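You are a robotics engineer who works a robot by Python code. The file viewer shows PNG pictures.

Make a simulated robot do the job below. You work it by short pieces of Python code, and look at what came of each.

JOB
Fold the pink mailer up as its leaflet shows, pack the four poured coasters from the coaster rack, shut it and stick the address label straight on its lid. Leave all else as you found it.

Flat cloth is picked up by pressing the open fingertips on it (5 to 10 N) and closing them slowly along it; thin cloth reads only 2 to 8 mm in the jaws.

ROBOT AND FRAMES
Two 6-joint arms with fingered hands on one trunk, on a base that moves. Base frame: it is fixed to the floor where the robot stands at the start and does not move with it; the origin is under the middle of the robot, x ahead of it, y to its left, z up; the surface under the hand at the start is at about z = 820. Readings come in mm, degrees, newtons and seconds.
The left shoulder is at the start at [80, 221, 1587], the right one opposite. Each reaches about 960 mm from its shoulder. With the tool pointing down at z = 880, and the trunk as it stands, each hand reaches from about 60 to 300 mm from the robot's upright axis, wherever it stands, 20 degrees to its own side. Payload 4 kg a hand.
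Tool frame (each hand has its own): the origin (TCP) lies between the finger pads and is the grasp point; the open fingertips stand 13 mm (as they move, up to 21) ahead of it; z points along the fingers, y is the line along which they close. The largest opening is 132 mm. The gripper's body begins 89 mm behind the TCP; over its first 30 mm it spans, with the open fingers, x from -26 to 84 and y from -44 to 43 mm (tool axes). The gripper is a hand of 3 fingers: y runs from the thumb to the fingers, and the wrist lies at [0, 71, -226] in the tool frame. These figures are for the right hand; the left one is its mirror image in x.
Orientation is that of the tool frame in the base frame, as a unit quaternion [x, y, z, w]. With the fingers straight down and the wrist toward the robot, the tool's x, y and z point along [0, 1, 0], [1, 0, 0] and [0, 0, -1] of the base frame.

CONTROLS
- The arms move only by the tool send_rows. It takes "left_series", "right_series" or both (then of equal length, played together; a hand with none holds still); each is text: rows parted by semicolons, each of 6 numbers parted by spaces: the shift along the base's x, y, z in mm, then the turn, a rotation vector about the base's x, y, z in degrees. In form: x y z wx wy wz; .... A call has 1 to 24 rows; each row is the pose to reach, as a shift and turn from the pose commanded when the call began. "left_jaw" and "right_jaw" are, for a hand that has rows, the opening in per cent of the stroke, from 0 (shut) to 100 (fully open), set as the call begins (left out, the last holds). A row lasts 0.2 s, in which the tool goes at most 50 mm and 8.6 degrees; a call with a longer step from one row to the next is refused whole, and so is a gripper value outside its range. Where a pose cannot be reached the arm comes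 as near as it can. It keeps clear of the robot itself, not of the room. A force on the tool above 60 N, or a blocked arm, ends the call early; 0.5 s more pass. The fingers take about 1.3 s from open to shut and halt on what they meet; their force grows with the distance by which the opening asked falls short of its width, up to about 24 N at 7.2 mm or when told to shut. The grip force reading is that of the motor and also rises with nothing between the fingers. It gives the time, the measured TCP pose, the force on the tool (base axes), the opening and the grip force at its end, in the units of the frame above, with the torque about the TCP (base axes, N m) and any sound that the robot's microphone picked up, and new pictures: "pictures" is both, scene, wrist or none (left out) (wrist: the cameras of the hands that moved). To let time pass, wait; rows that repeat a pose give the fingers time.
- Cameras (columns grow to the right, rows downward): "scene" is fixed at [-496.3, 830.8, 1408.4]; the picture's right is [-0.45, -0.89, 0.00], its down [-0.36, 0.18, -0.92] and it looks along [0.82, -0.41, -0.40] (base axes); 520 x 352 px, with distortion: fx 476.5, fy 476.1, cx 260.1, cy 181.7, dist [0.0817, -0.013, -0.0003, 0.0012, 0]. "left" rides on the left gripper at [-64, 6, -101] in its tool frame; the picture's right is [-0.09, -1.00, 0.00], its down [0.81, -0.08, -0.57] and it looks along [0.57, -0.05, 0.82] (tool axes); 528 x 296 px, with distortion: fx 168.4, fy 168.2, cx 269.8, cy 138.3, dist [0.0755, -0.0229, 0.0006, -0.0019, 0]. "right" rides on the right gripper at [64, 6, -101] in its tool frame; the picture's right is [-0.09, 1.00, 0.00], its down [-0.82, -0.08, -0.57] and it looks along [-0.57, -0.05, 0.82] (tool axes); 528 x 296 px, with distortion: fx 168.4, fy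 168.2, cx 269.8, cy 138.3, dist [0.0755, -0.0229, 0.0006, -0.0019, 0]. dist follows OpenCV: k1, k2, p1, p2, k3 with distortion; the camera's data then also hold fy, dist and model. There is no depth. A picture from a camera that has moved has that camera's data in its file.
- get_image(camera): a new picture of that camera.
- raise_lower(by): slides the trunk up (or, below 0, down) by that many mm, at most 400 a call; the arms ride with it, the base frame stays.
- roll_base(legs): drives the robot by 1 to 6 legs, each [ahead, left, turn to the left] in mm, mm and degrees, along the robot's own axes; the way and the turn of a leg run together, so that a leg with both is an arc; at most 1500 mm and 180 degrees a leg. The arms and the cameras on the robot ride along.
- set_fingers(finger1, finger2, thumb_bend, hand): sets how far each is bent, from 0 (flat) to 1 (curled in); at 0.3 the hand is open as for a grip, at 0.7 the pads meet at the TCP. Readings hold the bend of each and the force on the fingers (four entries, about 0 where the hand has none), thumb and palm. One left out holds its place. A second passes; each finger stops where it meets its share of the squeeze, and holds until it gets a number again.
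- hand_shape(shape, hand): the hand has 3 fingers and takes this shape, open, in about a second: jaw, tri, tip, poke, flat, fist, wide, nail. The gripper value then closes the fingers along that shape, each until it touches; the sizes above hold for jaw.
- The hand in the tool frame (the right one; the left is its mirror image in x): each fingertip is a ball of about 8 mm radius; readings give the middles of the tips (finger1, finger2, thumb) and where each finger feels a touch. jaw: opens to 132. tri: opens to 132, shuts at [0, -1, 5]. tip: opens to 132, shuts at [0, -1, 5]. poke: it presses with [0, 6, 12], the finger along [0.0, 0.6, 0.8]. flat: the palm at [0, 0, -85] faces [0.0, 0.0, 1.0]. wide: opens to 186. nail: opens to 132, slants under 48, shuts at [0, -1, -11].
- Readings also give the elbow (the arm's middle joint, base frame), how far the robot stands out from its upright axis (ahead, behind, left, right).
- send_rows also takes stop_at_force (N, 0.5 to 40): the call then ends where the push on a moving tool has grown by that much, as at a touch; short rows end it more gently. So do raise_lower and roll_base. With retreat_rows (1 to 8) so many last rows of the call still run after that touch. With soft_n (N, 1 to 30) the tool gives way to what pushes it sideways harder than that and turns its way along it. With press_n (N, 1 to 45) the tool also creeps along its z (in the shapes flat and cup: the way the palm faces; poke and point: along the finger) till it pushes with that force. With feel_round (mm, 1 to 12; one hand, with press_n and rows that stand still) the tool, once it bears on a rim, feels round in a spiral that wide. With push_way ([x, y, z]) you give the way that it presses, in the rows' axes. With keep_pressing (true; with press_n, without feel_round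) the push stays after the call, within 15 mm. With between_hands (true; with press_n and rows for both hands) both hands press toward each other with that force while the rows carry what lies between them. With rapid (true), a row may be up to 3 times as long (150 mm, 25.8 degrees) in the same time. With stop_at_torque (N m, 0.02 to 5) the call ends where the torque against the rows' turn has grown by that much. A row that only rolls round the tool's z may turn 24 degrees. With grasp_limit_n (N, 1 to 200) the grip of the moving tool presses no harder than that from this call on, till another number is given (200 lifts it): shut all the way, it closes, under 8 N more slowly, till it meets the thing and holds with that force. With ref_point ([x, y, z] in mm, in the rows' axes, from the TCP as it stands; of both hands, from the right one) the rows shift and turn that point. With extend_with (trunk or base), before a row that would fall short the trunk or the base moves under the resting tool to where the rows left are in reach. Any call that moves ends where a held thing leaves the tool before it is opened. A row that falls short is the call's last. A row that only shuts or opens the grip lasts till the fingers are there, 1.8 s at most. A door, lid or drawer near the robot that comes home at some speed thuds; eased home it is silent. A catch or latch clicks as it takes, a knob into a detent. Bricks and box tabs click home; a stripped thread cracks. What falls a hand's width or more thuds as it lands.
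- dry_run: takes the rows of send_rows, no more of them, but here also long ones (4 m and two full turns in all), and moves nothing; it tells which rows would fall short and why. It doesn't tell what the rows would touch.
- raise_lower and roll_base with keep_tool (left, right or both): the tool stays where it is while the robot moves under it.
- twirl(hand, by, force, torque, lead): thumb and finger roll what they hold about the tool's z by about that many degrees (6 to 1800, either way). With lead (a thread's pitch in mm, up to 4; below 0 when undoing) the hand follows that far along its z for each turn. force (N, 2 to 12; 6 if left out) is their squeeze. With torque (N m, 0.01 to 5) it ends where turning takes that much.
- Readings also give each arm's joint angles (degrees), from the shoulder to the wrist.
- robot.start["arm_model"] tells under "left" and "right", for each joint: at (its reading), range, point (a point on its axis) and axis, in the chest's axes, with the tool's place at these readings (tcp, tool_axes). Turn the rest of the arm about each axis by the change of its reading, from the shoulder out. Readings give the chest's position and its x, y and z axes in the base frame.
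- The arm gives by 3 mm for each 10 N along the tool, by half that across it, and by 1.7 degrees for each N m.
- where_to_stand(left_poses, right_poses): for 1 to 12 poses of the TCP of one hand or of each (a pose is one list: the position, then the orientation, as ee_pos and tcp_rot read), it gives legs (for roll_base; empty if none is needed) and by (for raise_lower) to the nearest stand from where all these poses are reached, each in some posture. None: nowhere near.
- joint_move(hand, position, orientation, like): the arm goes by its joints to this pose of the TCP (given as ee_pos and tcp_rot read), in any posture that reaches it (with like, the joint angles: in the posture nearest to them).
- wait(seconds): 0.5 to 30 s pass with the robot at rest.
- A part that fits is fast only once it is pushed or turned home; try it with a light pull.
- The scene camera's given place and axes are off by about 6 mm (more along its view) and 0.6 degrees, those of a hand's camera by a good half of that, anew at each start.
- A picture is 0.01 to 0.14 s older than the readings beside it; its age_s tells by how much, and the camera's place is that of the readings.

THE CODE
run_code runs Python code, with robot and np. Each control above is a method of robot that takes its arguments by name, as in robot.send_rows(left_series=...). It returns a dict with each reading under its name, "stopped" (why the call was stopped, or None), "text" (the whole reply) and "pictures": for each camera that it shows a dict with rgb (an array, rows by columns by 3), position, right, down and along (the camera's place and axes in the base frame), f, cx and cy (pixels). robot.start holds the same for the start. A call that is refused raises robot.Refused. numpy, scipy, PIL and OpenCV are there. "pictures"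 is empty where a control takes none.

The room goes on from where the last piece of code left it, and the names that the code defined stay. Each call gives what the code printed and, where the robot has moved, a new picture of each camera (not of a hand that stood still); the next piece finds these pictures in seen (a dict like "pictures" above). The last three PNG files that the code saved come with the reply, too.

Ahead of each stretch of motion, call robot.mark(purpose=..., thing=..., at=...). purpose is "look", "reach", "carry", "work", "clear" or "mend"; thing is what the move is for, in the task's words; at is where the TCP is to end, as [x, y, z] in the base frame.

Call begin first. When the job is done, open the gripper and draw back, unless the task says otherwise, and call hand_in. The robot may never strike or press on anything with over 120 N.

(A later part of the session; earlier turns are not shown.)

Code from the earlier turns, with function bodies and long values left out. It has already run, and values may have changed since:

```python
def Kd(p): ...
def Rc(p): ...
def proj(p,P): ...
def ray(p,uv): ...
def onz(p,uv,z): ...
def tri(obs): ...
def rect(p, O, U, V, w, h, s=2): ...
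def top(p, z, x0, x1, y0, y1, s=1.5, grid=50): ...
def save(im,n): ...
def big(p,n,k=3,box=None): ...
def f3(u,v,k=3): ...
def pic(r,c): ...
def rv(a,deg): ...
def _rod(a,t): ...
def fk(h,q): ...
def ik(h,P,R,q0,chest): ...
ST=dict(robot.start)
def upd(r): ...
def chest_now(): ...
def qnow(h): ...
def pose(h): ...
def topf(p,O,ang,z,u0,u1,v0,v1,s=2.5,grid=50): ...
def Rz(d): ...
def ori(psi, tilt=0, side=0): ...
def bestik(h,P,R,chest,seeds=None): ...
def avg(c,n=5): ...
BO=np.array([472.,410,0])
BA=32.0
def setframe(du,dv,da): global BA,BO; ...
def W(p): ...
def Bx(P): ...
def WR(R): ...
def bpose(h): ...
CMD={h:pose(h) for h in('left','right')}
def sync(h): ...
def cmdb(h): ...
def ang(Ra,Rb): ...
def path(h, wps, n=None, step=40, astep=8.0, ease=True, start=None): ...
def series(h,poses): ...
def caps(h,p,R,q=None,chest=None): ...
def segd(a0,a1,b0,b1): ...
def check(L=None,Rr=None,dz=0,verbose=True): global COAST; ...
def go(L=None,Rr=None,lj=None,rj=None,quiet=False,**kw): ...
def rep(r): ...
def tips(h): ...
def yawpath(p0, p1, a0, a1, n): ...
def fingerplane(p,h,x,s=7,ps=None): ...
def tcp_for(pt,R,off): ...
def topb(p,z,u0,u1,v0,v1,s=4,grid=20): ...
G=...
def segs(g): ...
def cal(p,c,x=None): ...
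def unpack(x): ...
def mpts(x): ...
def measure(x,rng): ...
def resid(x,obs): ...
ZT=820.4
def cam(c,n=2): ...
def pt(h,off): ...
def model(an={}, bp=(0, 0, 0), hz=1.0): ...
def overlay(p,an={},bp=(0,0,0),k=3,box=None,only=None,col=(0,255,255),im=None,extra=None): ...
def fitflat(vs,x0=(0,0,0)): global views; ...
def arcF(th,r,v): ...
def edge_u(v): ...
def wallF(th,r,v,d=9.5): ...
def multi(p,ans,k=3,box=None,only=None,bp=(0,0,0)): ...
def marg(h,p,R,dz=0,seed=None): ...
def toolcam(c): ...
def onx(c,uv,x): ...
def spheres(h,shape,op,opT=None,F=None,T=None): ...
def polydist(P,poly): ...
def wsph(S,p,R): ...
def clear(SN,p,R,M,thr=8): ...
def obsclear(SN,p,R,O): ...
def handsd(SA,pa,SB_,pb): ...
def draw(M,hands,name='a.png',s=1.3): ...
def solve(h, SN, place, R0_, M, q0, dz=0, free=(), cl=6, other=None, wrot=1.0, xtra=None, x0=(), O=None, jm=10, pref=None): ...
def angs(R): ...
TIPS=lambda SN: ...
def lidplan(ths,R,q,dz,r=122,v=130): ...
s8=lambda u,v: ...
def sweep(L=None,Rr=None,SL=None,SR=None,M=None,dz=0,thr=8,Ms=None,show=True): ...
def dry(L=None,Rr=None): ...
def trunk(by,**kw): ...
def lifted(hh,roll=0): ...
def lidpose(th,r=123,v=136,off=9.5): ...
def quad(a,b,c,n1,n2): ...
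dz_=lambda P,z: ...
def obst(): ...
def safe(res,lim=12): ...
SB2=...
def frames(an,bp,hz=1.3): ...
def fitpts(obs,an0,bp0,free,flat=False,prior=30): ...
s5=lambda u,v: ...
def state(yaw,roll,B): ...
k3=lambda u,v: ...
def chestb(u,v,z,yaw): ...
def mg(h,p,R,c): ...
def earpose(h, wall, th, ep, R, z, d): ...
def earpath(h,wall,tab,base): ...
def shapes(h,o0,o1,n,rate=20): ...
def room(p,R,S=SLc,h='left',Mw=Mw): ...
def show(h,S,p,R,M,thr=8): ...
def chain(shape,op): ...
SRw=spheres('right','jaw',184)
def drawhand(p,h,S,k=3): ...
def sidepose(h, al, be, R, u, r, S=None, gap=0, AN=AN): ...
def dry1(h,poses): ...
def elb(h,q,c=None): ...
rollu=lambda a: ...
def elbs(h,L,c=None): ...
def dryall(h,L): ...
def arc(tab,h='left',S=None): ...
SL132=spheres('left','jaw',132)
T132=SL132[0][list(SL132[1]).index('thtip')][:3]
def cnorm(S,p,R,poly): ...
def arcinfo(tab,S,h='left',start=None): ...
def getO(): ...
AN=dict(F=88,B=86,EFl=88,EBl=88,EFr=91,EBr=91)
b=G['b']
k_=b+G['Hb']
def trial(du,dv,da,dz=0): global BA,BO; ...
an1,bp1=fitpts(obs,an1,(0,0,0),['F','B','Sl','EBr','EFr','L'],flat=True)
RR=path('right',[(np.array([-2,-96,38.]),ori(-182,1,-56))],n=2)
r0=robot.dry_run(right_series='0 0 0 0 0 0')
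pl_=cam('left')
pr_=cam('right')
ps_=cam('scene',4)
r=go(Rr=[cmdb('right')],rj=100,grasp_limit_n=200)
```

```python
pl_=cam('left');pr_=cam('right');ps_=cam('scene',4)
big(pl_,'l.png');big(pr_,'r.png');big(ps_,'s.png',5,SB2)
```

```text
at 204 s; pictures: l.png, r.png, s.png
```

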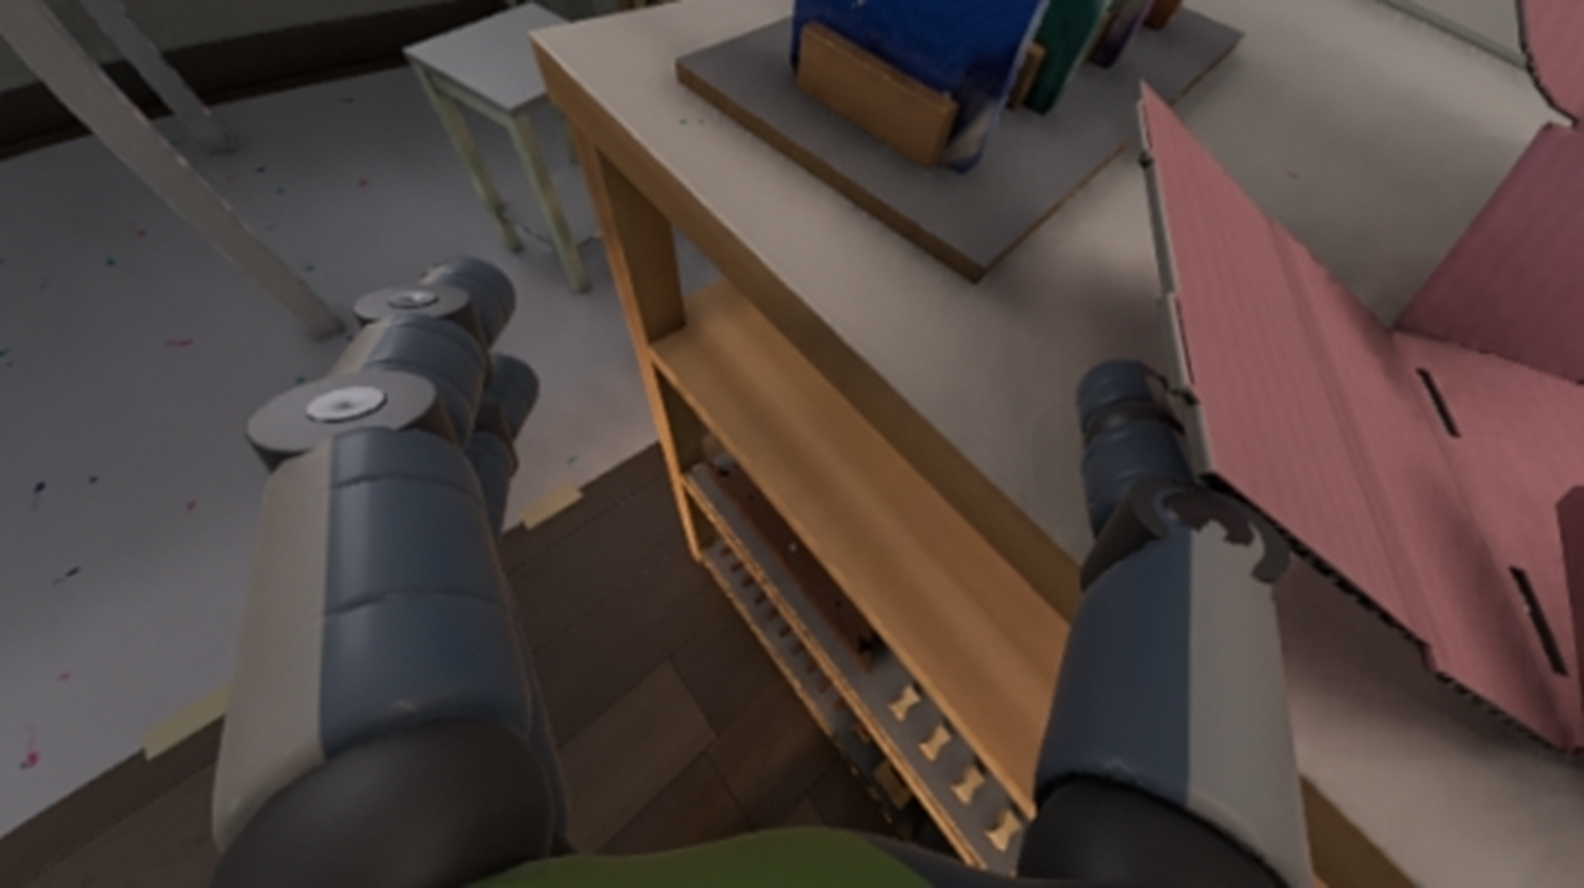

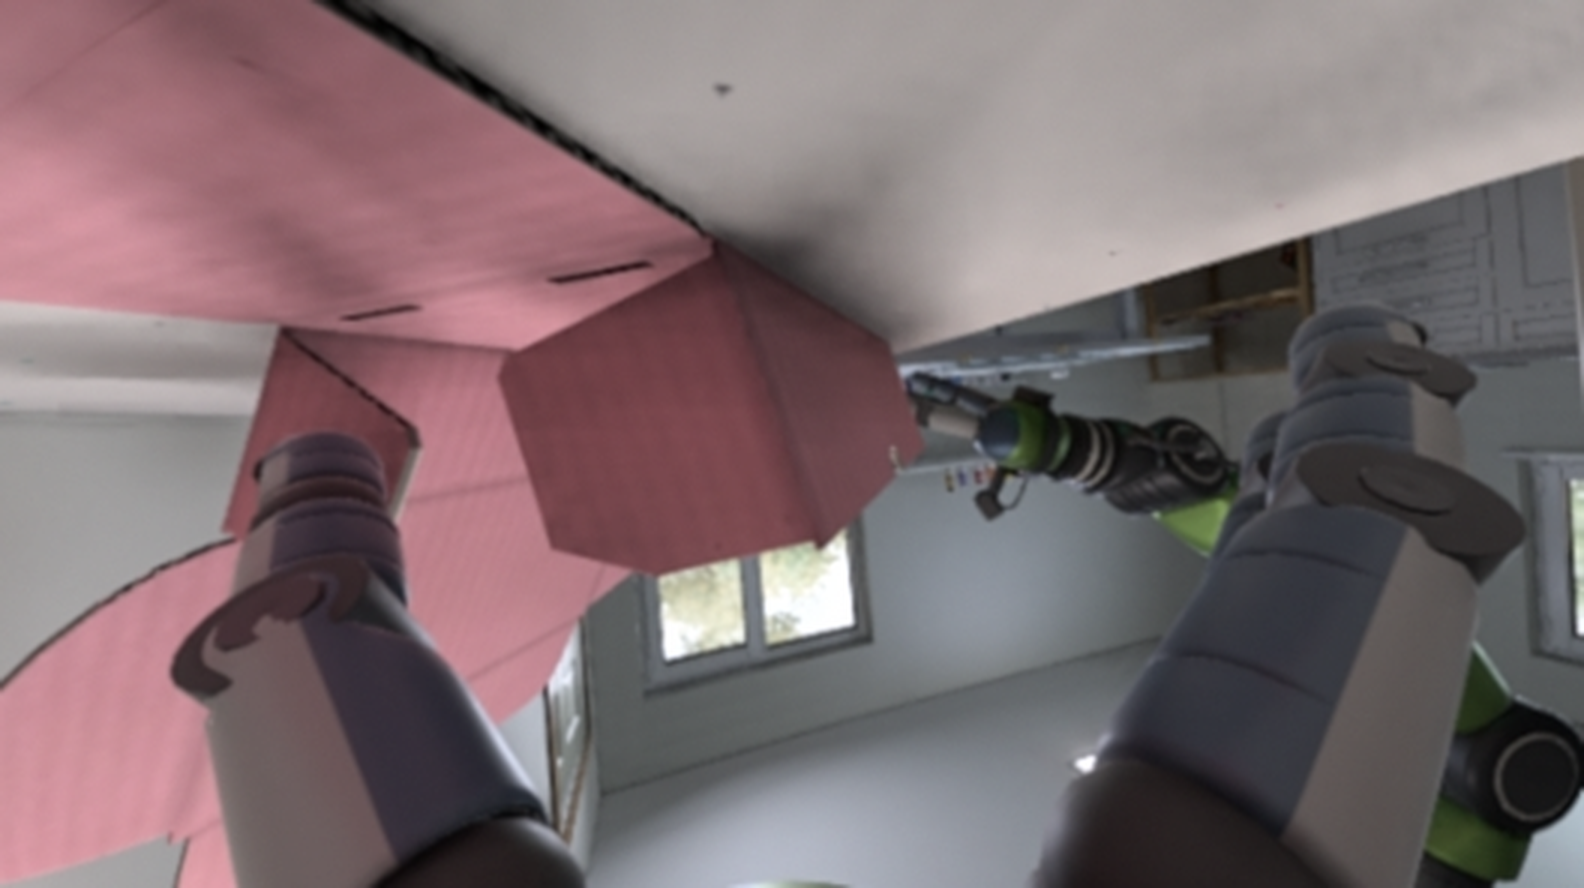

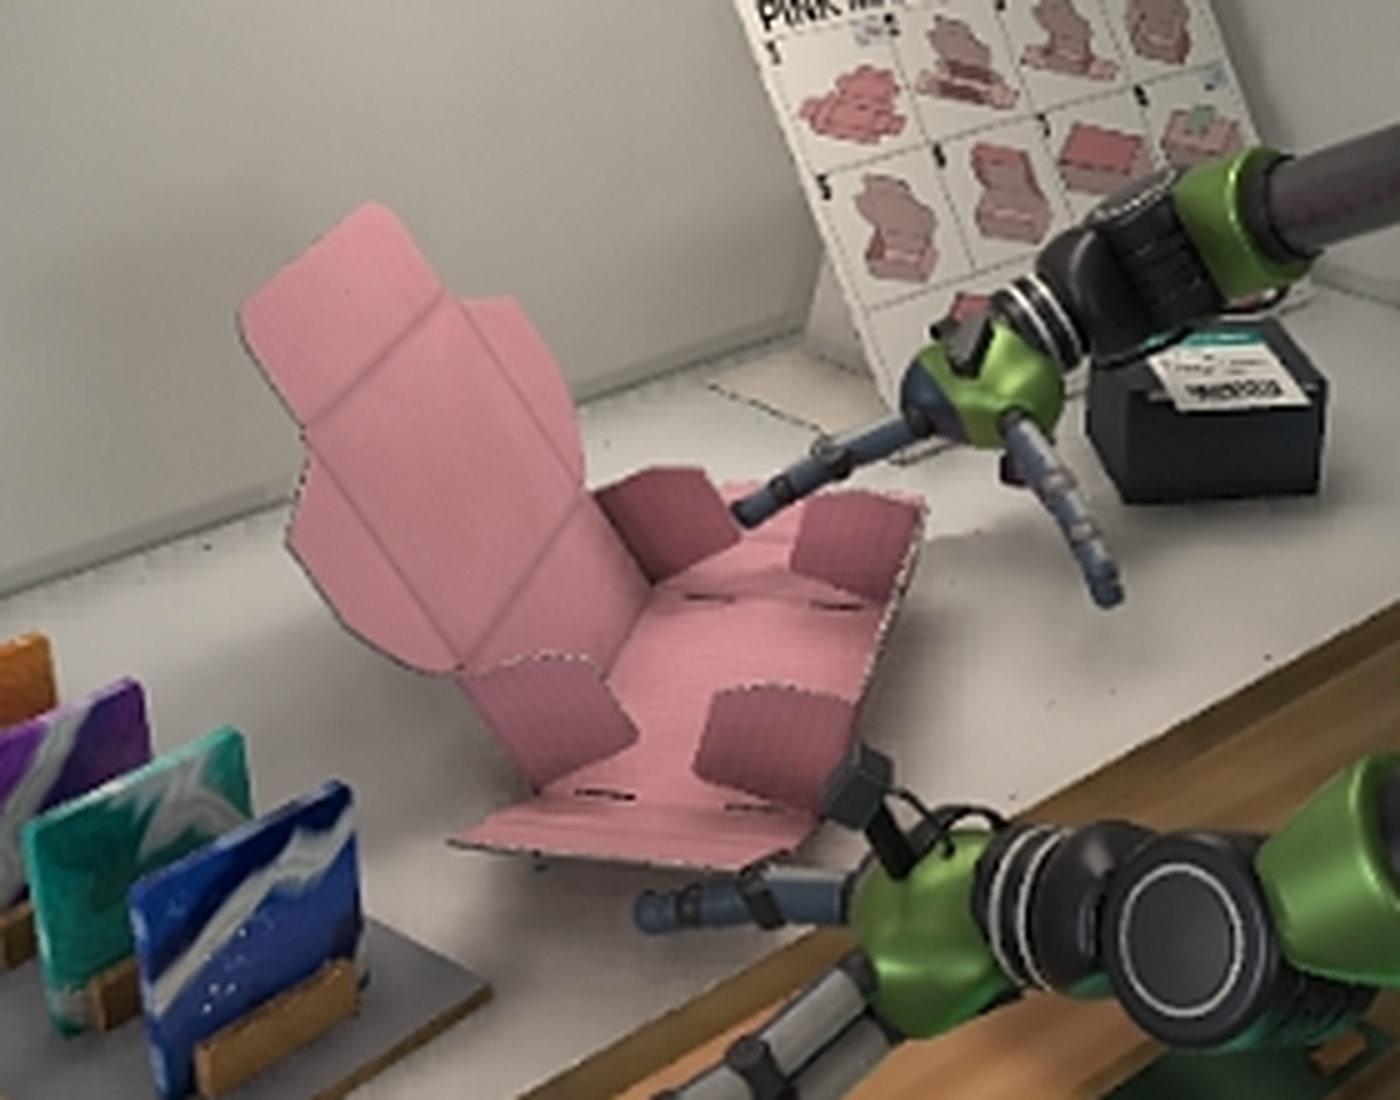

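```python
obs=[(pr_,k3(281,327),'base',b,-106),(pr_,k3(343,318),'base',46,-102),(pr_,k3(417,308),'base',23,-102),(pr_,k3(552,281),'base',-23,-102),(pr_,k3(648,263),'base',-46,-102),(pr_,k3(714,240),'base',-b,-106),(pr_,k3(890,345),'base',-b,106),
(pr_,k3(413,432),'EBr',b+3,-G['eo']),(pr_,k3(222,530),'EBr',132.5,-G['e']),
(pr_,k3(503,365),'EFr',-b-3,-G['eo']),(pr_,k3(551,547),'EFr',-b-49,-G['eo']),(pr_,k3(653,574),'EFr',-130.3,-143),(pr_,k3(820,545),'EFr',-133.5,-G['e']),(pr_,k3(922,450),'F',-134.8,G['e']),
(ps_,s5(305,428),'L',G['lid'],G['w']),(ps_,s5(448,290),'L',G['lid'],-G['w']),(ps_,s5(463,668),'L',k_,G['w']),(ps_,s5(586,490),'L',k_,-G['w']),(ps_,s5(543,790),'base',b,106),(ps_,s5(653,583),'base',b,-106),(ps_,s5(446,842),'Il',61,G['so']),
(pl_,k3(1143,82),'Il',61,G['so']),(pl_,k3(1211,472),'Il',-61,G['so']),(pl_,k3(1421,370),'base',46,102),(pl_,k3(1457,435),'base',23,102),(pl_,k3(1516,568),'base',-23,102),(pl_,k3(1562,673),'base',-46,102),(pl_,k3(1393,330),'base',b,106)]
an1,bp1=fitpts(obs,an1,(50,20,15,0,0,0),['F','B','Sl','EBr','EFr','L'])
an1,bp1=fitpts(obs,an1,(50,20,15),['F','B','Sl','EBr','EFr','L'],flat=True)
BOold,BAold=BO.copy(),BA
setframe(*bp1); O=getO(); print(BO,BA)
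for h in CMD: sync(h); print(h,np.round(bpose(h)[0],1),angs(bpose(h)[1]),np.round(tips(h),1).tolist())
M=model(an1); print(clear(SL132,*bpose('left'),M)); print(clear(SRw,*bpose('right'),M))
ch=chest_now()
for ps in(-178,-182,-190,-195):
  for sd in(-56,-62):
    for dz in(0,-50):
        print(ps,sd,dz,marg('right',np.array([0,-90,32.]),ori(ps,1,sd),dz,seed=qnow('right')))
save(overlay(ps_,an1,(0,0,0),k=5,box=SB2),'s.png')
```

```text
bp [53.7  7.3 13.3  0.4  0.2 -0. ] {'F': 75.6, 'B': 59.4, 'EFl': 88, 'EBl': 88, 'EFr': 88.9, 'EBr': 85.0, 'Sl': 24.1, 'L': -0.1} err [1.1 2.3 1.6 1.9 2.6 0.6 1.5 0.7 1.4 2.1 1.4 2.8 1.9 0.5 1.2 0.6 0.5 1.1
 1.2 1.3 0.3 1.3 0.4 3.  1.1 2.6 3.5 0.8]
bp [53.8  7.  13.3] {'F': 75.7, 'B': 59.4, 'EFl': 88, 'EBl': 88, 'EFr': 88.9, 'EBr': 85.0, 'Sl': 24.5, 'L': -0.1} err [1.5 1.9 2.  1.9 2.7 0.4 1.8 0.7 1.1 2.4 1.4 2.8 1.8 0.4 1.6 0.7 0.5 1.1
 1.3 1.3 0.3 0.7 0.4 2.9 1.5 2.5 4.  0.1]
[464.4361672  434.32535896   0.        ] 53.38762411602276
left [-40.5 300.1  28. ] [102, -2, -66] [[-45.8, 375.1, 34.0], [-55.5, 371.5, 12.6], [-20.7, 226.3, 29.0]]
right [-78.  -88.3  35.7] [165, 1, -56] [[-181.3, -78.5, 34.9], [-178.1, -65.2, 55.1], [17.5, -126.5, 42.0]]
{('th1', 'Il'): 1.2, ('th2', 'Il'): 0.3, ('f23', 'table'): 7.3, ('f2tip', 'table'): 4.5}
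{('thtip', 'EBr'): 5.0}
-178 -56 0 None
-178 -56 -50 None
-178 -62 0 None
-178 -62 -50 None
-182 -56 0 None
-182 -56 -50 None
-182 -62 0 None
-182 -62 -50 None
-190 -56 0 None
-190 -56 -50 (30, [1, 26, 37, 76, -55, 142])
-190 -62 0 None
-190 -62 -50 (10, [3, 37, 12, 88, -57, 127])
-195 -56 0 None
-195 -56 -50 (25, [1, 22, 44, 75, -51, 147])
-195 -62 0 None
-195 -62 -50 (31, [3, 26, 33, 84, -54, 139])
at 204 s; pictures: s.png
```

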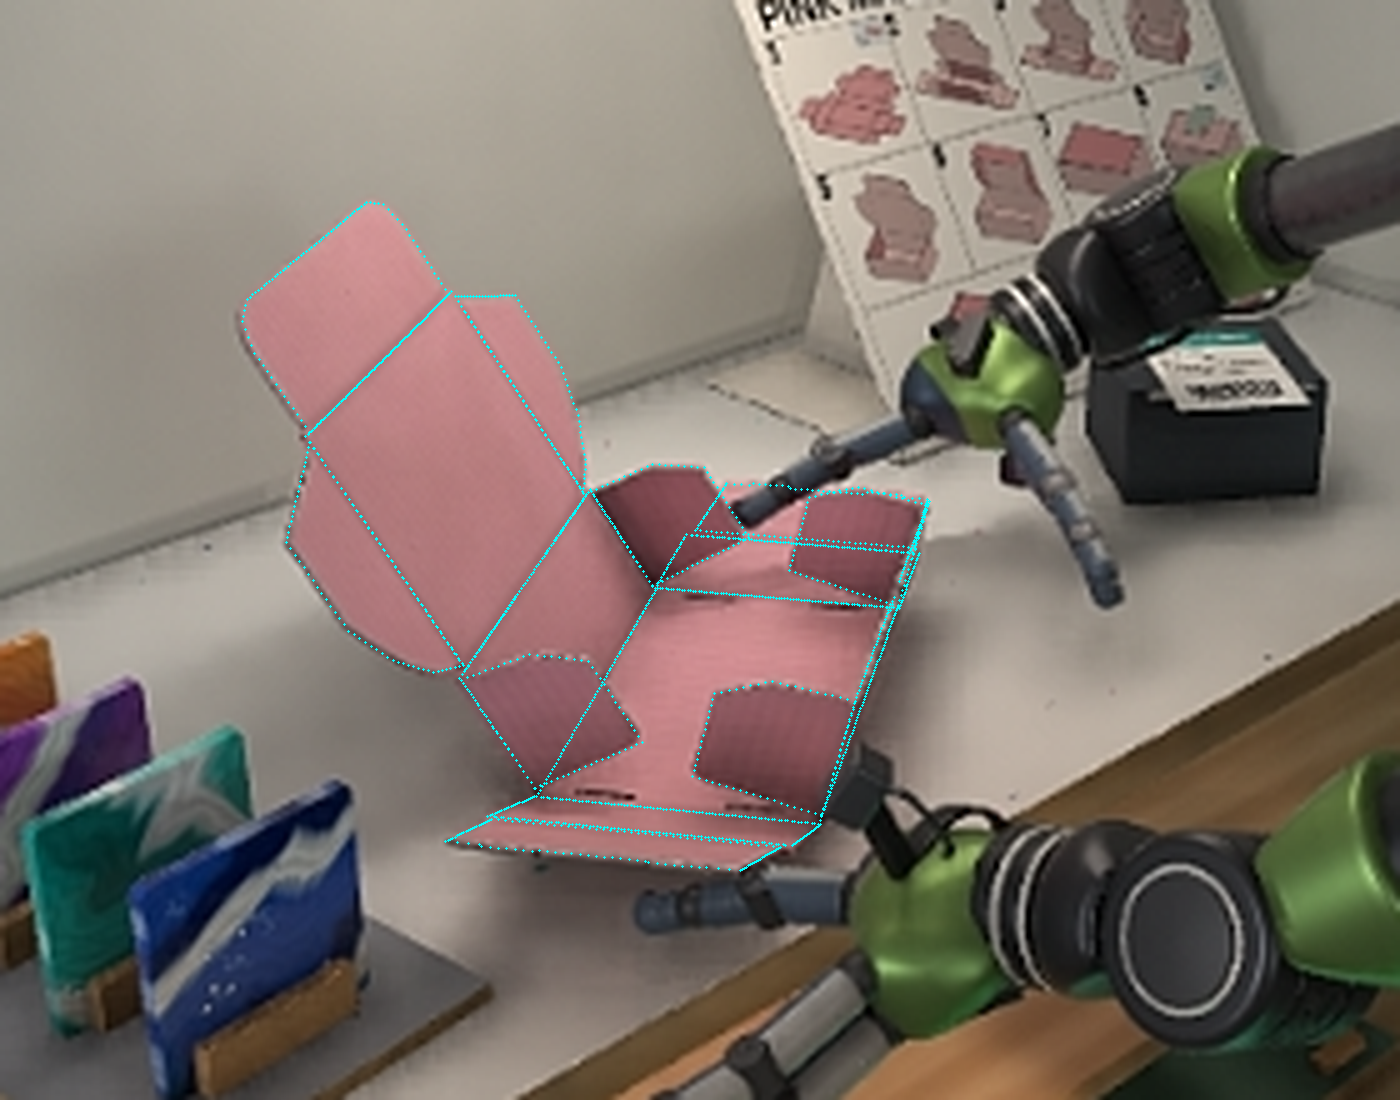

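```python
for dz in(-80,-100,-120,-150):
    print(dz,[marg('right',np.array([3,-91,28.]),ori(ps,1,-56),dz,seed=qnow('right')) for ps in(-177,-182)], marg('left',*bpose('left'),dz,seed=qnow('left')))
for dz in(0,-60,-100):
    for du,dv,da in[(-40,0,-15),(-30,0,-20),(-20,0,-25)]: trial(du,dv,da,dz)
SRw=spheres('right','jaw',186)
print(np.array(ST['right_fingertips']), SRw[0][[list(SRw[1]).index(n) for n in('f1tip','f2tip','thtip')]], ST.get('right_finger bends'),[k for k in ST if k.startswith('right')])
for p,R in[([3,-91,28],ori(-177,1,-56)),([3,-90,26],ori(-177,0,-56)),([3,-89,28],ori(-177,0,-52)),([3,-89,28],ori(-177,4,-52)),([3,-89,28],ori(-177,-4,-56))]:
    p=np.array(p,float); print(np.round(p+np.array(ST['right_fingertips'])@R.T).tolist()); show('right',SRw,p,R,M,4)
```

```text
-80 [(10, [1, 42, 12, 76, -63, 129]), (30, [1, 31, 34, 73, -62, 141])] (29, [9, -36, 98, 127, -18, -25])
-100 [(29, [1, 33, 34, 70, -67, 142]), (24, [1, 28, 43, 70, -64, 148])] (28, [9, -38, 102, 119, -16, -17])
-120 [(23, [1, 30, 43, 68, -69, 148]), (19, [1, 26, 50, 67, -66, 153])] (26, [9, -39, 107, 110, -15, -7])
-150 [(16, [1, 27, 53, 66, -72, 155]), (12, [1, 24, 58, 65, -68, 159])] (24, [9, -41, 113, 94, -14, 9])
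-40 0 38 0 [(6, -77, 211), (30, -100, 211), (31, -104, 209), (34, -87, 203), (39, -60, 224), (44, -23, 214), (49, 7, 217), (52, 27, 217), (54, 38, 218), (54, 40, 220), (54, 40, 221), (51, 60, 221)] R 30 0.0 [ 198. -234. -356.] {'disp': 37} edge [-241. -150. -111.  -60.]
-30 0 33 0 [(40, -47, 182), (36, -70, 178), (35, -75, 182), (39, -57, 188), (42, -36, 210), (49, 4, 210), (52, 35, 215), (51, 55, 217), (51, 65, 218), (54, 66, 219), (55, 64, 219), (47, 82, 219)] R 27 0.0 [ 177. -230. -362.] {'disp': 36} edge [-221. -155. -126.  -88.]
-20 0 28 0 [(45, -14, 180), (41, -36, 173), (40, -40, 176), (44, -23, 188), (47, -7, 205), (46, 34, 212), (45, 64, 218), (44, 85, 221), (45, 95, 222), (48, 93, 221), (50, 90, 220), (43, 106, 219)] R 24 0.0 [ 157. -227. -367.] {'disp': 37} edge [-204. -160. -141. -116.]
-40 0 38 -60 [(20, -111, 209), (27, -127, 210), (27, -125, 208), (28, -103, 202), (31, -74, 225), (36, -37, 213), (41, -6, 216), (46, 10, 216), (48, 20, 217), (47, 24, 220), (46, 25, 222), (40, 56, 221)] R 15 0.0 [ 161. -230. -367.] {'disp': 37} edge [-241. -150. -111.  -60.]
-30 0 33 -60 [(34, -79, 173), (32, -95, 171), (32, -94, 177), (31, -70, 185), (33, -49, 209), (40, -8, 208), (45, 20, 214), (47, 38, 216), (47, 48, 217), (48, 50, 218), (48, 49, 219), (39, 78, 219)] R 11 0.0 [ 143. -228. -370.] {'disp': 36} edge [-221. -155. -126.  -88.]
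-20 0 28 -60 [(39, -44, 167), (37, -59, 163), (37, -58, 170), (34, -35, 184), (37, -19, 203), (43, 22, 209), (41, 50, 216), (40, 68, 218), (40, 77, 220), (42, 77, 220), (43, 76, 219), (35, 102, 219)] R 7 0.0 [ 125. -225. -373.] {'disp': 37} edge [-204. -160. -141. -116.]
-40 0 38 -100 [(27, -128, 208), (25, -140, 210), (24, -136, 207), (21, -109, 201), (24, -79, 225), (29, -41, 213), (34, -11, 216), (39, 4, 216), (41, 14, 217), (40, 19, 220), (39, 21, 222), (34, 59, 221)] R 7 0.0 [ 148. -229. -369.] {'disp': 37} edge [-241. -150. -111.  -60.]
-30 0 33 -100 [(31, -95, 168), (29, -107, 168), (26, -102, 175), (24, -75, 184), (26, -53, 208), (33, -12, 208), (38, 17, 214), (42, 33, 215), (44, 42, 216), (43, 45, 218), (42, 46, 219), (34, 81, 219)] R 3 0.0 [ 130. -226. -373.] {'disp': 36} edge [-221. -155. -126.  -88.]
-20 0 28 -100 [(37, -59, 160), (35, -69, 159), (29, -64, 168), (27, -38, 183), (30, -21, 203), (36, 19, 209), (39, 47, 215), (38, 63, 218), (37, 72, 219), (38, 73, 219), (38, 72, 219), (30, 105, 219)] R 0 0.0 [ 113. -224. -375.] {'disp': 37} edge [-204. -160. -141. -116.]
[[  12.1  102.2  -13.3]
 [ -12.3  103.   -13.3]
 [   0.  -102.   -14.2]] [[  12.          101.          -10.83254438    8.        ]
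 [ -12.          101.          -10.83254438    8.        ]
 [   0.         -101.          -13.39023669    8.        ]] None ['right_ee_pos', 'right_tcp_rot', 'right_force', 'right_moment', 'right_opening', 'right_grip_force', 'right_shape', 'right_bend', 'right_finger forces', 'right_fingertips', 'right_joint angles', 'right_elbow', "right joints allow a turn about the tool's z of", 'right_touch', 'right_mean force']
[[-98.0, -114.0, 27.0], [-99.0, -101.0, 47.0], [106.0, -97.0, 34.0]]
[  3. -91.  28.] [-177, 1, -56] {'f23-F': -3.0, 'f22-F': -2.5, 'th3-B': -3.4, 'th2-B': -6.1, 'f23-EFr': -3.0, 'f22-EFr': -2.5, 'th3-EBr': -3.4, 'th2-EBr': -6.1} {'leaflet:wrist': 43} None
[[-98.0, -113.0, 23.0], [-100.0, -100.0, 44.0], [105.0, -96.0, 34.0]]
[  3. -90.  26.] [-177, 0, -56] {'f23-F': -2.3, 'f22-F': -3.4, 'th3-B': -3.4, 'th2-B': -7.1, 'f23-EFr': -2.3, 'f22-EFr': -3.4, 'th3-EBr': -3.4, 'th2-EBr': -7.1} {'leaflet:wrist': 43} None
[[-98.0, -112.0, 27.0], [-100.0, -97.0, 46.0], [105.0, -95.0, 37.0]]
[  3. -89.  28.] [-177, 0, -52] {'f23-F': -3.4, 'f22-F': -6.4, 'th3-B': -5.2, 'th2-B': -9.5, 'f23-EFr': -3.4, 'f22-EFr': -6.4, 'th3-EBr': -4.6, 'th2-EBr': -9.6} {} None
[[-98.0, -112.0, 34.0], [-98.0, -97.0, 53.0], [106.0, -95.0, 30.0]]
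[  3. -89.  28.] [-177, 4, -52] {'f23-F': -6.8, 'f22-F': -5.3, 'th3-B': -1.2, 'th2-B': -7.2, 'f23-EFr': -6.8, 'f22-EFr': -6.6, 'th3-EBr': -0.9, 'th2-EBr': -7.2} {} None
[[-98.0, -112.0, 18.0], [-101.0, -99.0, 38.0], [105.0, -95.0, 43.0]]
[  3. -89.  28.] [-177, -4, -56] {'f23-F': -0.2, 'f22-F': -3.6, 'thtip-B': 1.4, 'th3-B': -8.7, 'th2-B': -6.6, 'f23-EFr': -0.2, 'f22-EFr': -3.6, 'th3-EBr': -8.1, 'th2-EBr': -8.6} {} None
at 204 s; pictures: none, as the robot has not moved
```

```python
print('rack',np.round([Bx(x) for x in onz(pl_,[k3(980,268),k3(678,62),k3(1243,35)],ZT+8)]))
print('edge',np.round(M['Il'][[1,3,4,7,8,10]]))
Rl=ori(100,-4,-68)
for vv in(250,248,246,244):
    p=tcp_for([0,vv,47],Rl,T132); show('left',SL132,p,Rl,M,6)
pL=tcp_for([0,248,47],Rl,T132)
p0,R0l=cmdb('left')
L=path('left',[(p0+[3,24,3],R0l),(pL+[0,5,0],Rl),(pL,Rl)],n=10)
Rg=ori(-178,1,-56)
RR=path('right',[(np.array([-45,-112,36.]),ori(-188,1,-56)),(np.array([3,-112,35.]),Rg),(np.array([3,-101,33.]),Rg)],n=10)
res=sweep(L,RR,SL132,SRw,M,dz=-85,thr=5)
```

```text
rack [[ 37. 258.   8.]
 [111. 393.   8.]
 [277. 127.   8.]]
edge [[-61. 237.  59.]
 [-45. 239.  61.]
 [-24. 239.  61.]
 [ 24. 239.  61.]
 [ 45. 239.  61.]
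 [ 61. 237.  59.]]
[-16. 322.  43.] [100, -4, -68] {'th2-Il': 4.3} {} (39, [28, -27, 78, 118, -39, -27])
[-16. 320.  43.] [100, -4, -68] {'th3-Il': 5.6, 'th2-Il': 2.4} {} (39, [27, -27, 78, 119, -39, -27])
[-16. 318.  43.] [100, -4, -68] {'th1-Il': 5.1, 'th3-Il': 4.0, 'th2-Il': 0.5} {} (39, [26, -27, 78, 120, -38, -28])
[-16. 316.  43.] [100, -4, -68] {'th1-Il': 3.2, 'th3-Il': 2.4, 'th2-Il': -1.3, 'thtip-Il': 5.2} {} (39, [24, -27, 78, 122, -37, -29])
10 rows {'l th1-Il': (2.0, 0), 'l th2-Il': (1.8, 0), 'r J7': (12.9, 0), 'r f23-F': (3.2, 9), 'r thtip-B': (4.4, 9), 'r th3-B': (1.7, 9), 'r f23-EFr': (3.2, 9), 'r thtip-EBr': (4.4, 9), 'r th3-EBr': (1.7, 9)}
  end q {'left': [27, -35, 100, 102, -34, -7], 'right': [2, 36, 26, 72, -65, 138]}
at 204 s; pictures: none, as the robot has not moved
```

```python
pL=tcp_for([0,246.5,47],Rl,T132)
robot.mark(purpose='mend',thing='pink mailer',at=W([3,-101,33]).tolist())
r=trunk(-85,keep_tool='both'); rep(r)
for h in CMD: sync(h)
p0,R0l=cmdb('left')
L=path('left',[(p0+[3,24,3],R0l),(pL+[0,5,0],Rl),(pL,Rl)],n=8)
RR=path('right',[(np.array([-45,-112,36.]),ori(-188,1,-56)),(np.array([3,-112,35.]),Rg),(np.array([3,-101,33.]),Rg)],n=8)
d1,d2=dryall('left',L),dryall('right',RR); print(d1,d2)
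if 'every row' in d1 and 'every row' in d2:
    r=go(L,RR)
    pl_=cam('left');pr_=cam('right');ps_=cam('scene',4)
    big(pl_,'l.png');save(drawhand(pr_,'right',SRw),'r.png');save(overlay(ps_,an1,(0,0,0),k=5,box=SB2),'s.png')
```

```text
t 206.3 stopped: None chest z 1453.0
  left box [-40.6 300.5  28.4] err [-0.1  0.4  0.4] 0.2 F [ 0.  -1.4 -0.4] open 131.7 ff [0.0, 0.0, 0.0, 0.0, 0.0, 0.0]
  right box [-78.  -88.3  36.2] err [0.  0.  0.5] 0.2 F [ 0.2  0.4 -0.5] open 185.8 ff [0.1, 0.0, 0.1, 0.1, 0.1, 0.0]
     stops so far: 1, the hardest at 64 N
left hand would fall short: row 1, 2, 3, 4, 5, 6, 7, 8 (row 1: the arm would meet the robot's body; short by 4.0 mm and 0.0 degrees; the last pose is in reach with the trunk moved by 100.0 mm; with ex every row is in reach
at 206 s; pictures: scene
```

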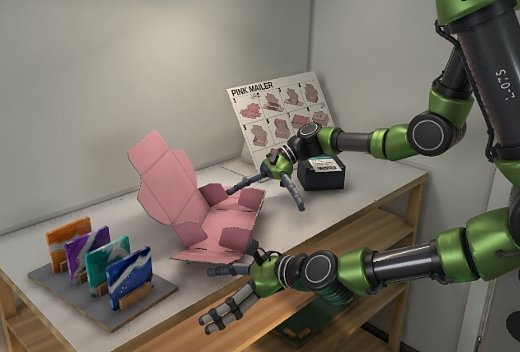

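```python
ch=chest_now(); print(elbs('left',[cmdb('left')]+L))
for ps,sd in[(104,-66),(106,-66),(108,-66),(106,-60),(110,-66)]:
    Rl=ori(ps,-4,sd)
    for vv in np.arange(256,238,-0.5):
        pL=tcp_for([-2,vv,47],Rl,T132); c=clear(SL132,pL,Rl,{'Il':M['Il']},8)
        if c and min(c.values())<1: break
    L=path('left',[(p0+[1,24,3],ori(ps,-3,sd)),(pL+[0,5,0],Rl),(pL,Rl)],n=8)
    print(ps,sd,vv,c,elbs('left',L)[::2],dryall('left',L)[:60],marg('left',pL,Rl,seed=qnow('left')))
```

```text
[(-113, 188), (-111, 175), (-108, 161), (-103, 148), (-98, 139), (-93, 137), (-88, 135), (-83, 133), (-86, 140)]
104 -66 248.0 {('th1', 'Il'): 5.1, ('th3', 'Il'): 4.8, ('th2', 'Il'): 0.5, ('thtip', 'Il'): 7.6} [(-112, 179), (-109, 161), (-104, 152), (-100, 151)] left hand would fall short: row 2, 3, 4, 5, 6, 7, 8 (row 2:  (30, [19, -36, 101, 108, -23, -7])
106 -66 249.0 {('th1', 'Il'): 4.6, ('th3', 'Il'): 5.3, ('th2', 'Il'): 0.6} [(-113, 183), (-112, 173), (-110, 166), (-106, 163)] left hand would fall short: row 2, 3, 4, 5, 6, 7, 8 (row 2:  (30, [14, -36, 101, 117, -18, -14])
108 -66 250.0 {('th1', 'Il'): 4.0, ('th3', 'Il'): 5.8, ('th2', 'Il'): 0.7} [(-113, 187), (-114, 185), (-114, 182), (-111, 178)] left hand would fall short: row 6, 7 (row 6: the arm would m (29, [10, -36, 101, 132, -13, -26])
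106 -60 249.0 {('th1', 'Il'): 6.8, ('th3', 'Il'): 4.9, ('th2', 'Il'): 0.6} [(-113, 181), (-113, 168), (-110, 156), (-105, 154)] left hand would fall short: row 2, 3, 4, 5, 6, 7, 8 (row 2:  (29, [18, -36, 105, 89, -20, 17])
110 -66 251.0 {('th1', 'Il'): 3.4, ('th3', 'Il'): 6.3, ('th2', 'Il'): 0.7} [(-113, 190), (-114, 194), (-115, 198), (-114, 193)] every row is in reach (6, [6, -36, 101, 158, -10, -50])
at 206 s; pictures: scene
```

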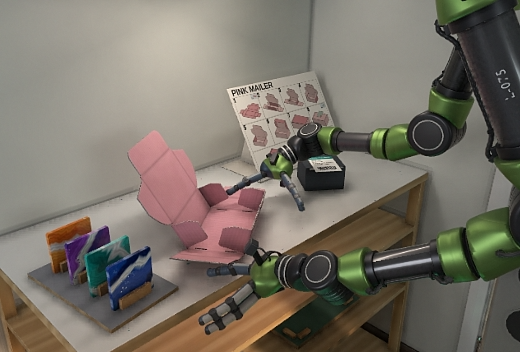

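```python
def qs(h,L,dz=0):
    c=chest_now(); c=(c[0]+[0,0,dz],c[1]); q=qnow(h); o=[]
    for p,R in L:
        q,e,m=ik(h,W(p),WR(R),q,c); o.append(np.round(q).astype(int).tolist()+([round(e)] if e>0.5 else []))
    return o
for ps,tl,sd in[(110,-4,-56),(112,-4,-54),(110,-4,-74),(109,-4,-70),(110,-10,-60),(110,4,-66),(112,-4,-48)]:
    Rl=ori(ps,tl,sd)
    for vv in np.arange(256,238,-0.5):
        pL=tcp_for([-2,vv,47],Rl,T132); c=clear(SL132,pL,Rl,{'Il':M['Il']},8)
        if c and min(c.values())<1: break
    L=path('left',[(p0+[1,24,3],ori(ps,tl,(sd-66)/2)),(pL+[0,5,0],Rl),(pL,Rl)],n=8)
    print(ps,tl,sd,vv,min(c,key=c.get),elbs('left',L)[1::2],dryall('left',L)[:50],qs('left',L)[1::2])
```

```text
110 -4 -56 250.5 ('th2', 'Il') [(-114, 187), (-116, 185), (-115, 177), (-113, 178)] left hand would fall short: row 6, 7, 8 (row 6: th [[10, -37, 100, 123, -15, -18], [10, -37, 102, 119, -12, -12], [12, -37, 105, 94, -12, 16], [12, -37, 108, 70, -13, 42]]
112 -4 -54 251.0 ('th2', 'Il') [(-115, 191), (-116, 194), (-117, 188), (-115, 186)] left hand would fall short: row 6, 7, 8 (row 6: th [[8, -37, 101, 126, -13, -21], [8, -37, 102, 127, -8, -18], [9, -37, 106, 87, -8, 26], [10, -37, 109, 53, -12, 61]]
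110 -4 -74 251.5 ('th2', 'Il') [(-113, 195), (-112, 202), (-109, 207), (-105, 216)] left hand would fall short: row 6, 7, 8 (row 6: jo [[7, -36, 98, 143, -16, -40], [5, -36, 97, 164, -16, -59], [4, -35, 95, 177, -18, -72], [1, -34, 95, 188, -20, -83]]
109 -4 -70 250.5 ('th2', 'Il') [(-113, 190), (-113, 192), (-112, 193), (-110, 202)] every row is in reach [[9, -36, 98, 135, -16, -32], [8, -36, 98, 148, -16, -44], [8, -36, 98, 156, -16, -52], [5, -35, 98, 166, -15, -61]]
110 -10 -60 249.5 ('th2', 'Il') [(-113, 183), (-113, 177), (-112, 172), (-109, 175)] left hand would fall short: row 4, 5, 6, 7, 8 (row [[11, -36, 99, 127, -18, -23], [12, -37, 99, 131, -19, -23], [14, -37, 100, 133, -19, -22], [13, -36, 102, 118, -16, -6]]
110 4 -66 253.0 ('th2', 'Il') [(-115, 199), (-115, 210), (-116, 211), (-117, 214)] left hand would fall short: row 5, 6, 8 (row 5: jo [[6, -36, 100, 135, -11, -33], [3, -36, 101, 169, -6, -65], [2, -36, 103, 205, -3, -101], [1, -37, 105, 262, -2, -158]]
112 -4 -48 249.5 ('th2', 'Il') [(-115, 188), (-117, 187), (-114, 176), (-108, 174)] left hand would fall short: row 6, 7, 8 (row 6: th [[9, -37, 102, 117, -13, -10], [10, -37, 104, 97, -9, 15], [13, -37, 109, 59, -14, 55], [14, -36, 112, 44, -21, 73]]
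at 206 s; pictures: scene
```

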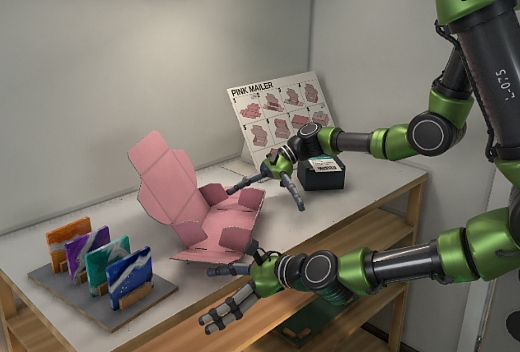

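```python
Rl=ori(109,-4,-68); pL=tcp_for([-2,250.5,47],Rl,T132)
L=path('left',[(p0+[1,24,3],ori(109,-3,-67)),(pL+[0,5,0],Rl),(pL,Rl)],n=8)
res=sweep(L,RR,SL132,SRw,M,thr=4)
d1,d2=dryall('left',L),dryall('right',RR); print(d1,d2,qs('left',L)[-1],elbs('left',L))
if 'every row' in d1 and 'every row' in d2 and safe(res):
    r=go(L,RR)
    pl_=cam('left');pr_=cam('right');ps_=cam('scene',4)
    big(pl_,'l.png');save(drawhand(pr_,'right',SRw),'r.png');save(overlay(ps_,an1,(0,0,0),k=5,box=SB2),'s.png')
```

```text
8 rows {'l th1-Il': (0.6, 0), 'l th2-Il': (0.6, 7), 'r J7': (13.5, 0), 'l J5': (7.8, 7), 'r f23-F': (3.2, 7), 'r th3-B': (1.7, 7), 'r f23-EFr': (3.2, 7), 'r th3-EBr': (1.7, 7)}
  end q {'left': [7, -36, 100, 156, -13, -50], 'right': [2, 37, 24, 73, -65, 136]}
every row is in reach every row is in reach [7, -36, 100, 156, -13, -50] [(-113, 189), (-113, 190), (-114, 191), (-114, 192), (-114, 193), (-113, 191), (-112, 189), (-111, 197)]
t 208.4 stopped: None chest z 1453.0
  left box [-30.3 320.5  42.3] err [-0.7  1.3 -1. ] 0.2 F [-0.1 -0.7 -0.9] open 131.7 ff [0.1, 0.1, 0.0, 0.0, 0.1, 0.1]
  right box [   2.8 -100.2   33.3] err [-0.2  0.8  0.3] 0.2 F [ 0.1  0.6 -0.6] open 185.8 ff [0.1, 0.1, 0.0, 0.0, 0.0, 0.0]
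     left joints allow a turn about the tool's z of: [0.0, 0.0]
     right joints allow a turn about the tool's z of: [20.0, -10.0]
     stops so far: 1, the hardest at 64 N
at 208 s; pictures: scene, right, left, l.png, r.png, s.png
```

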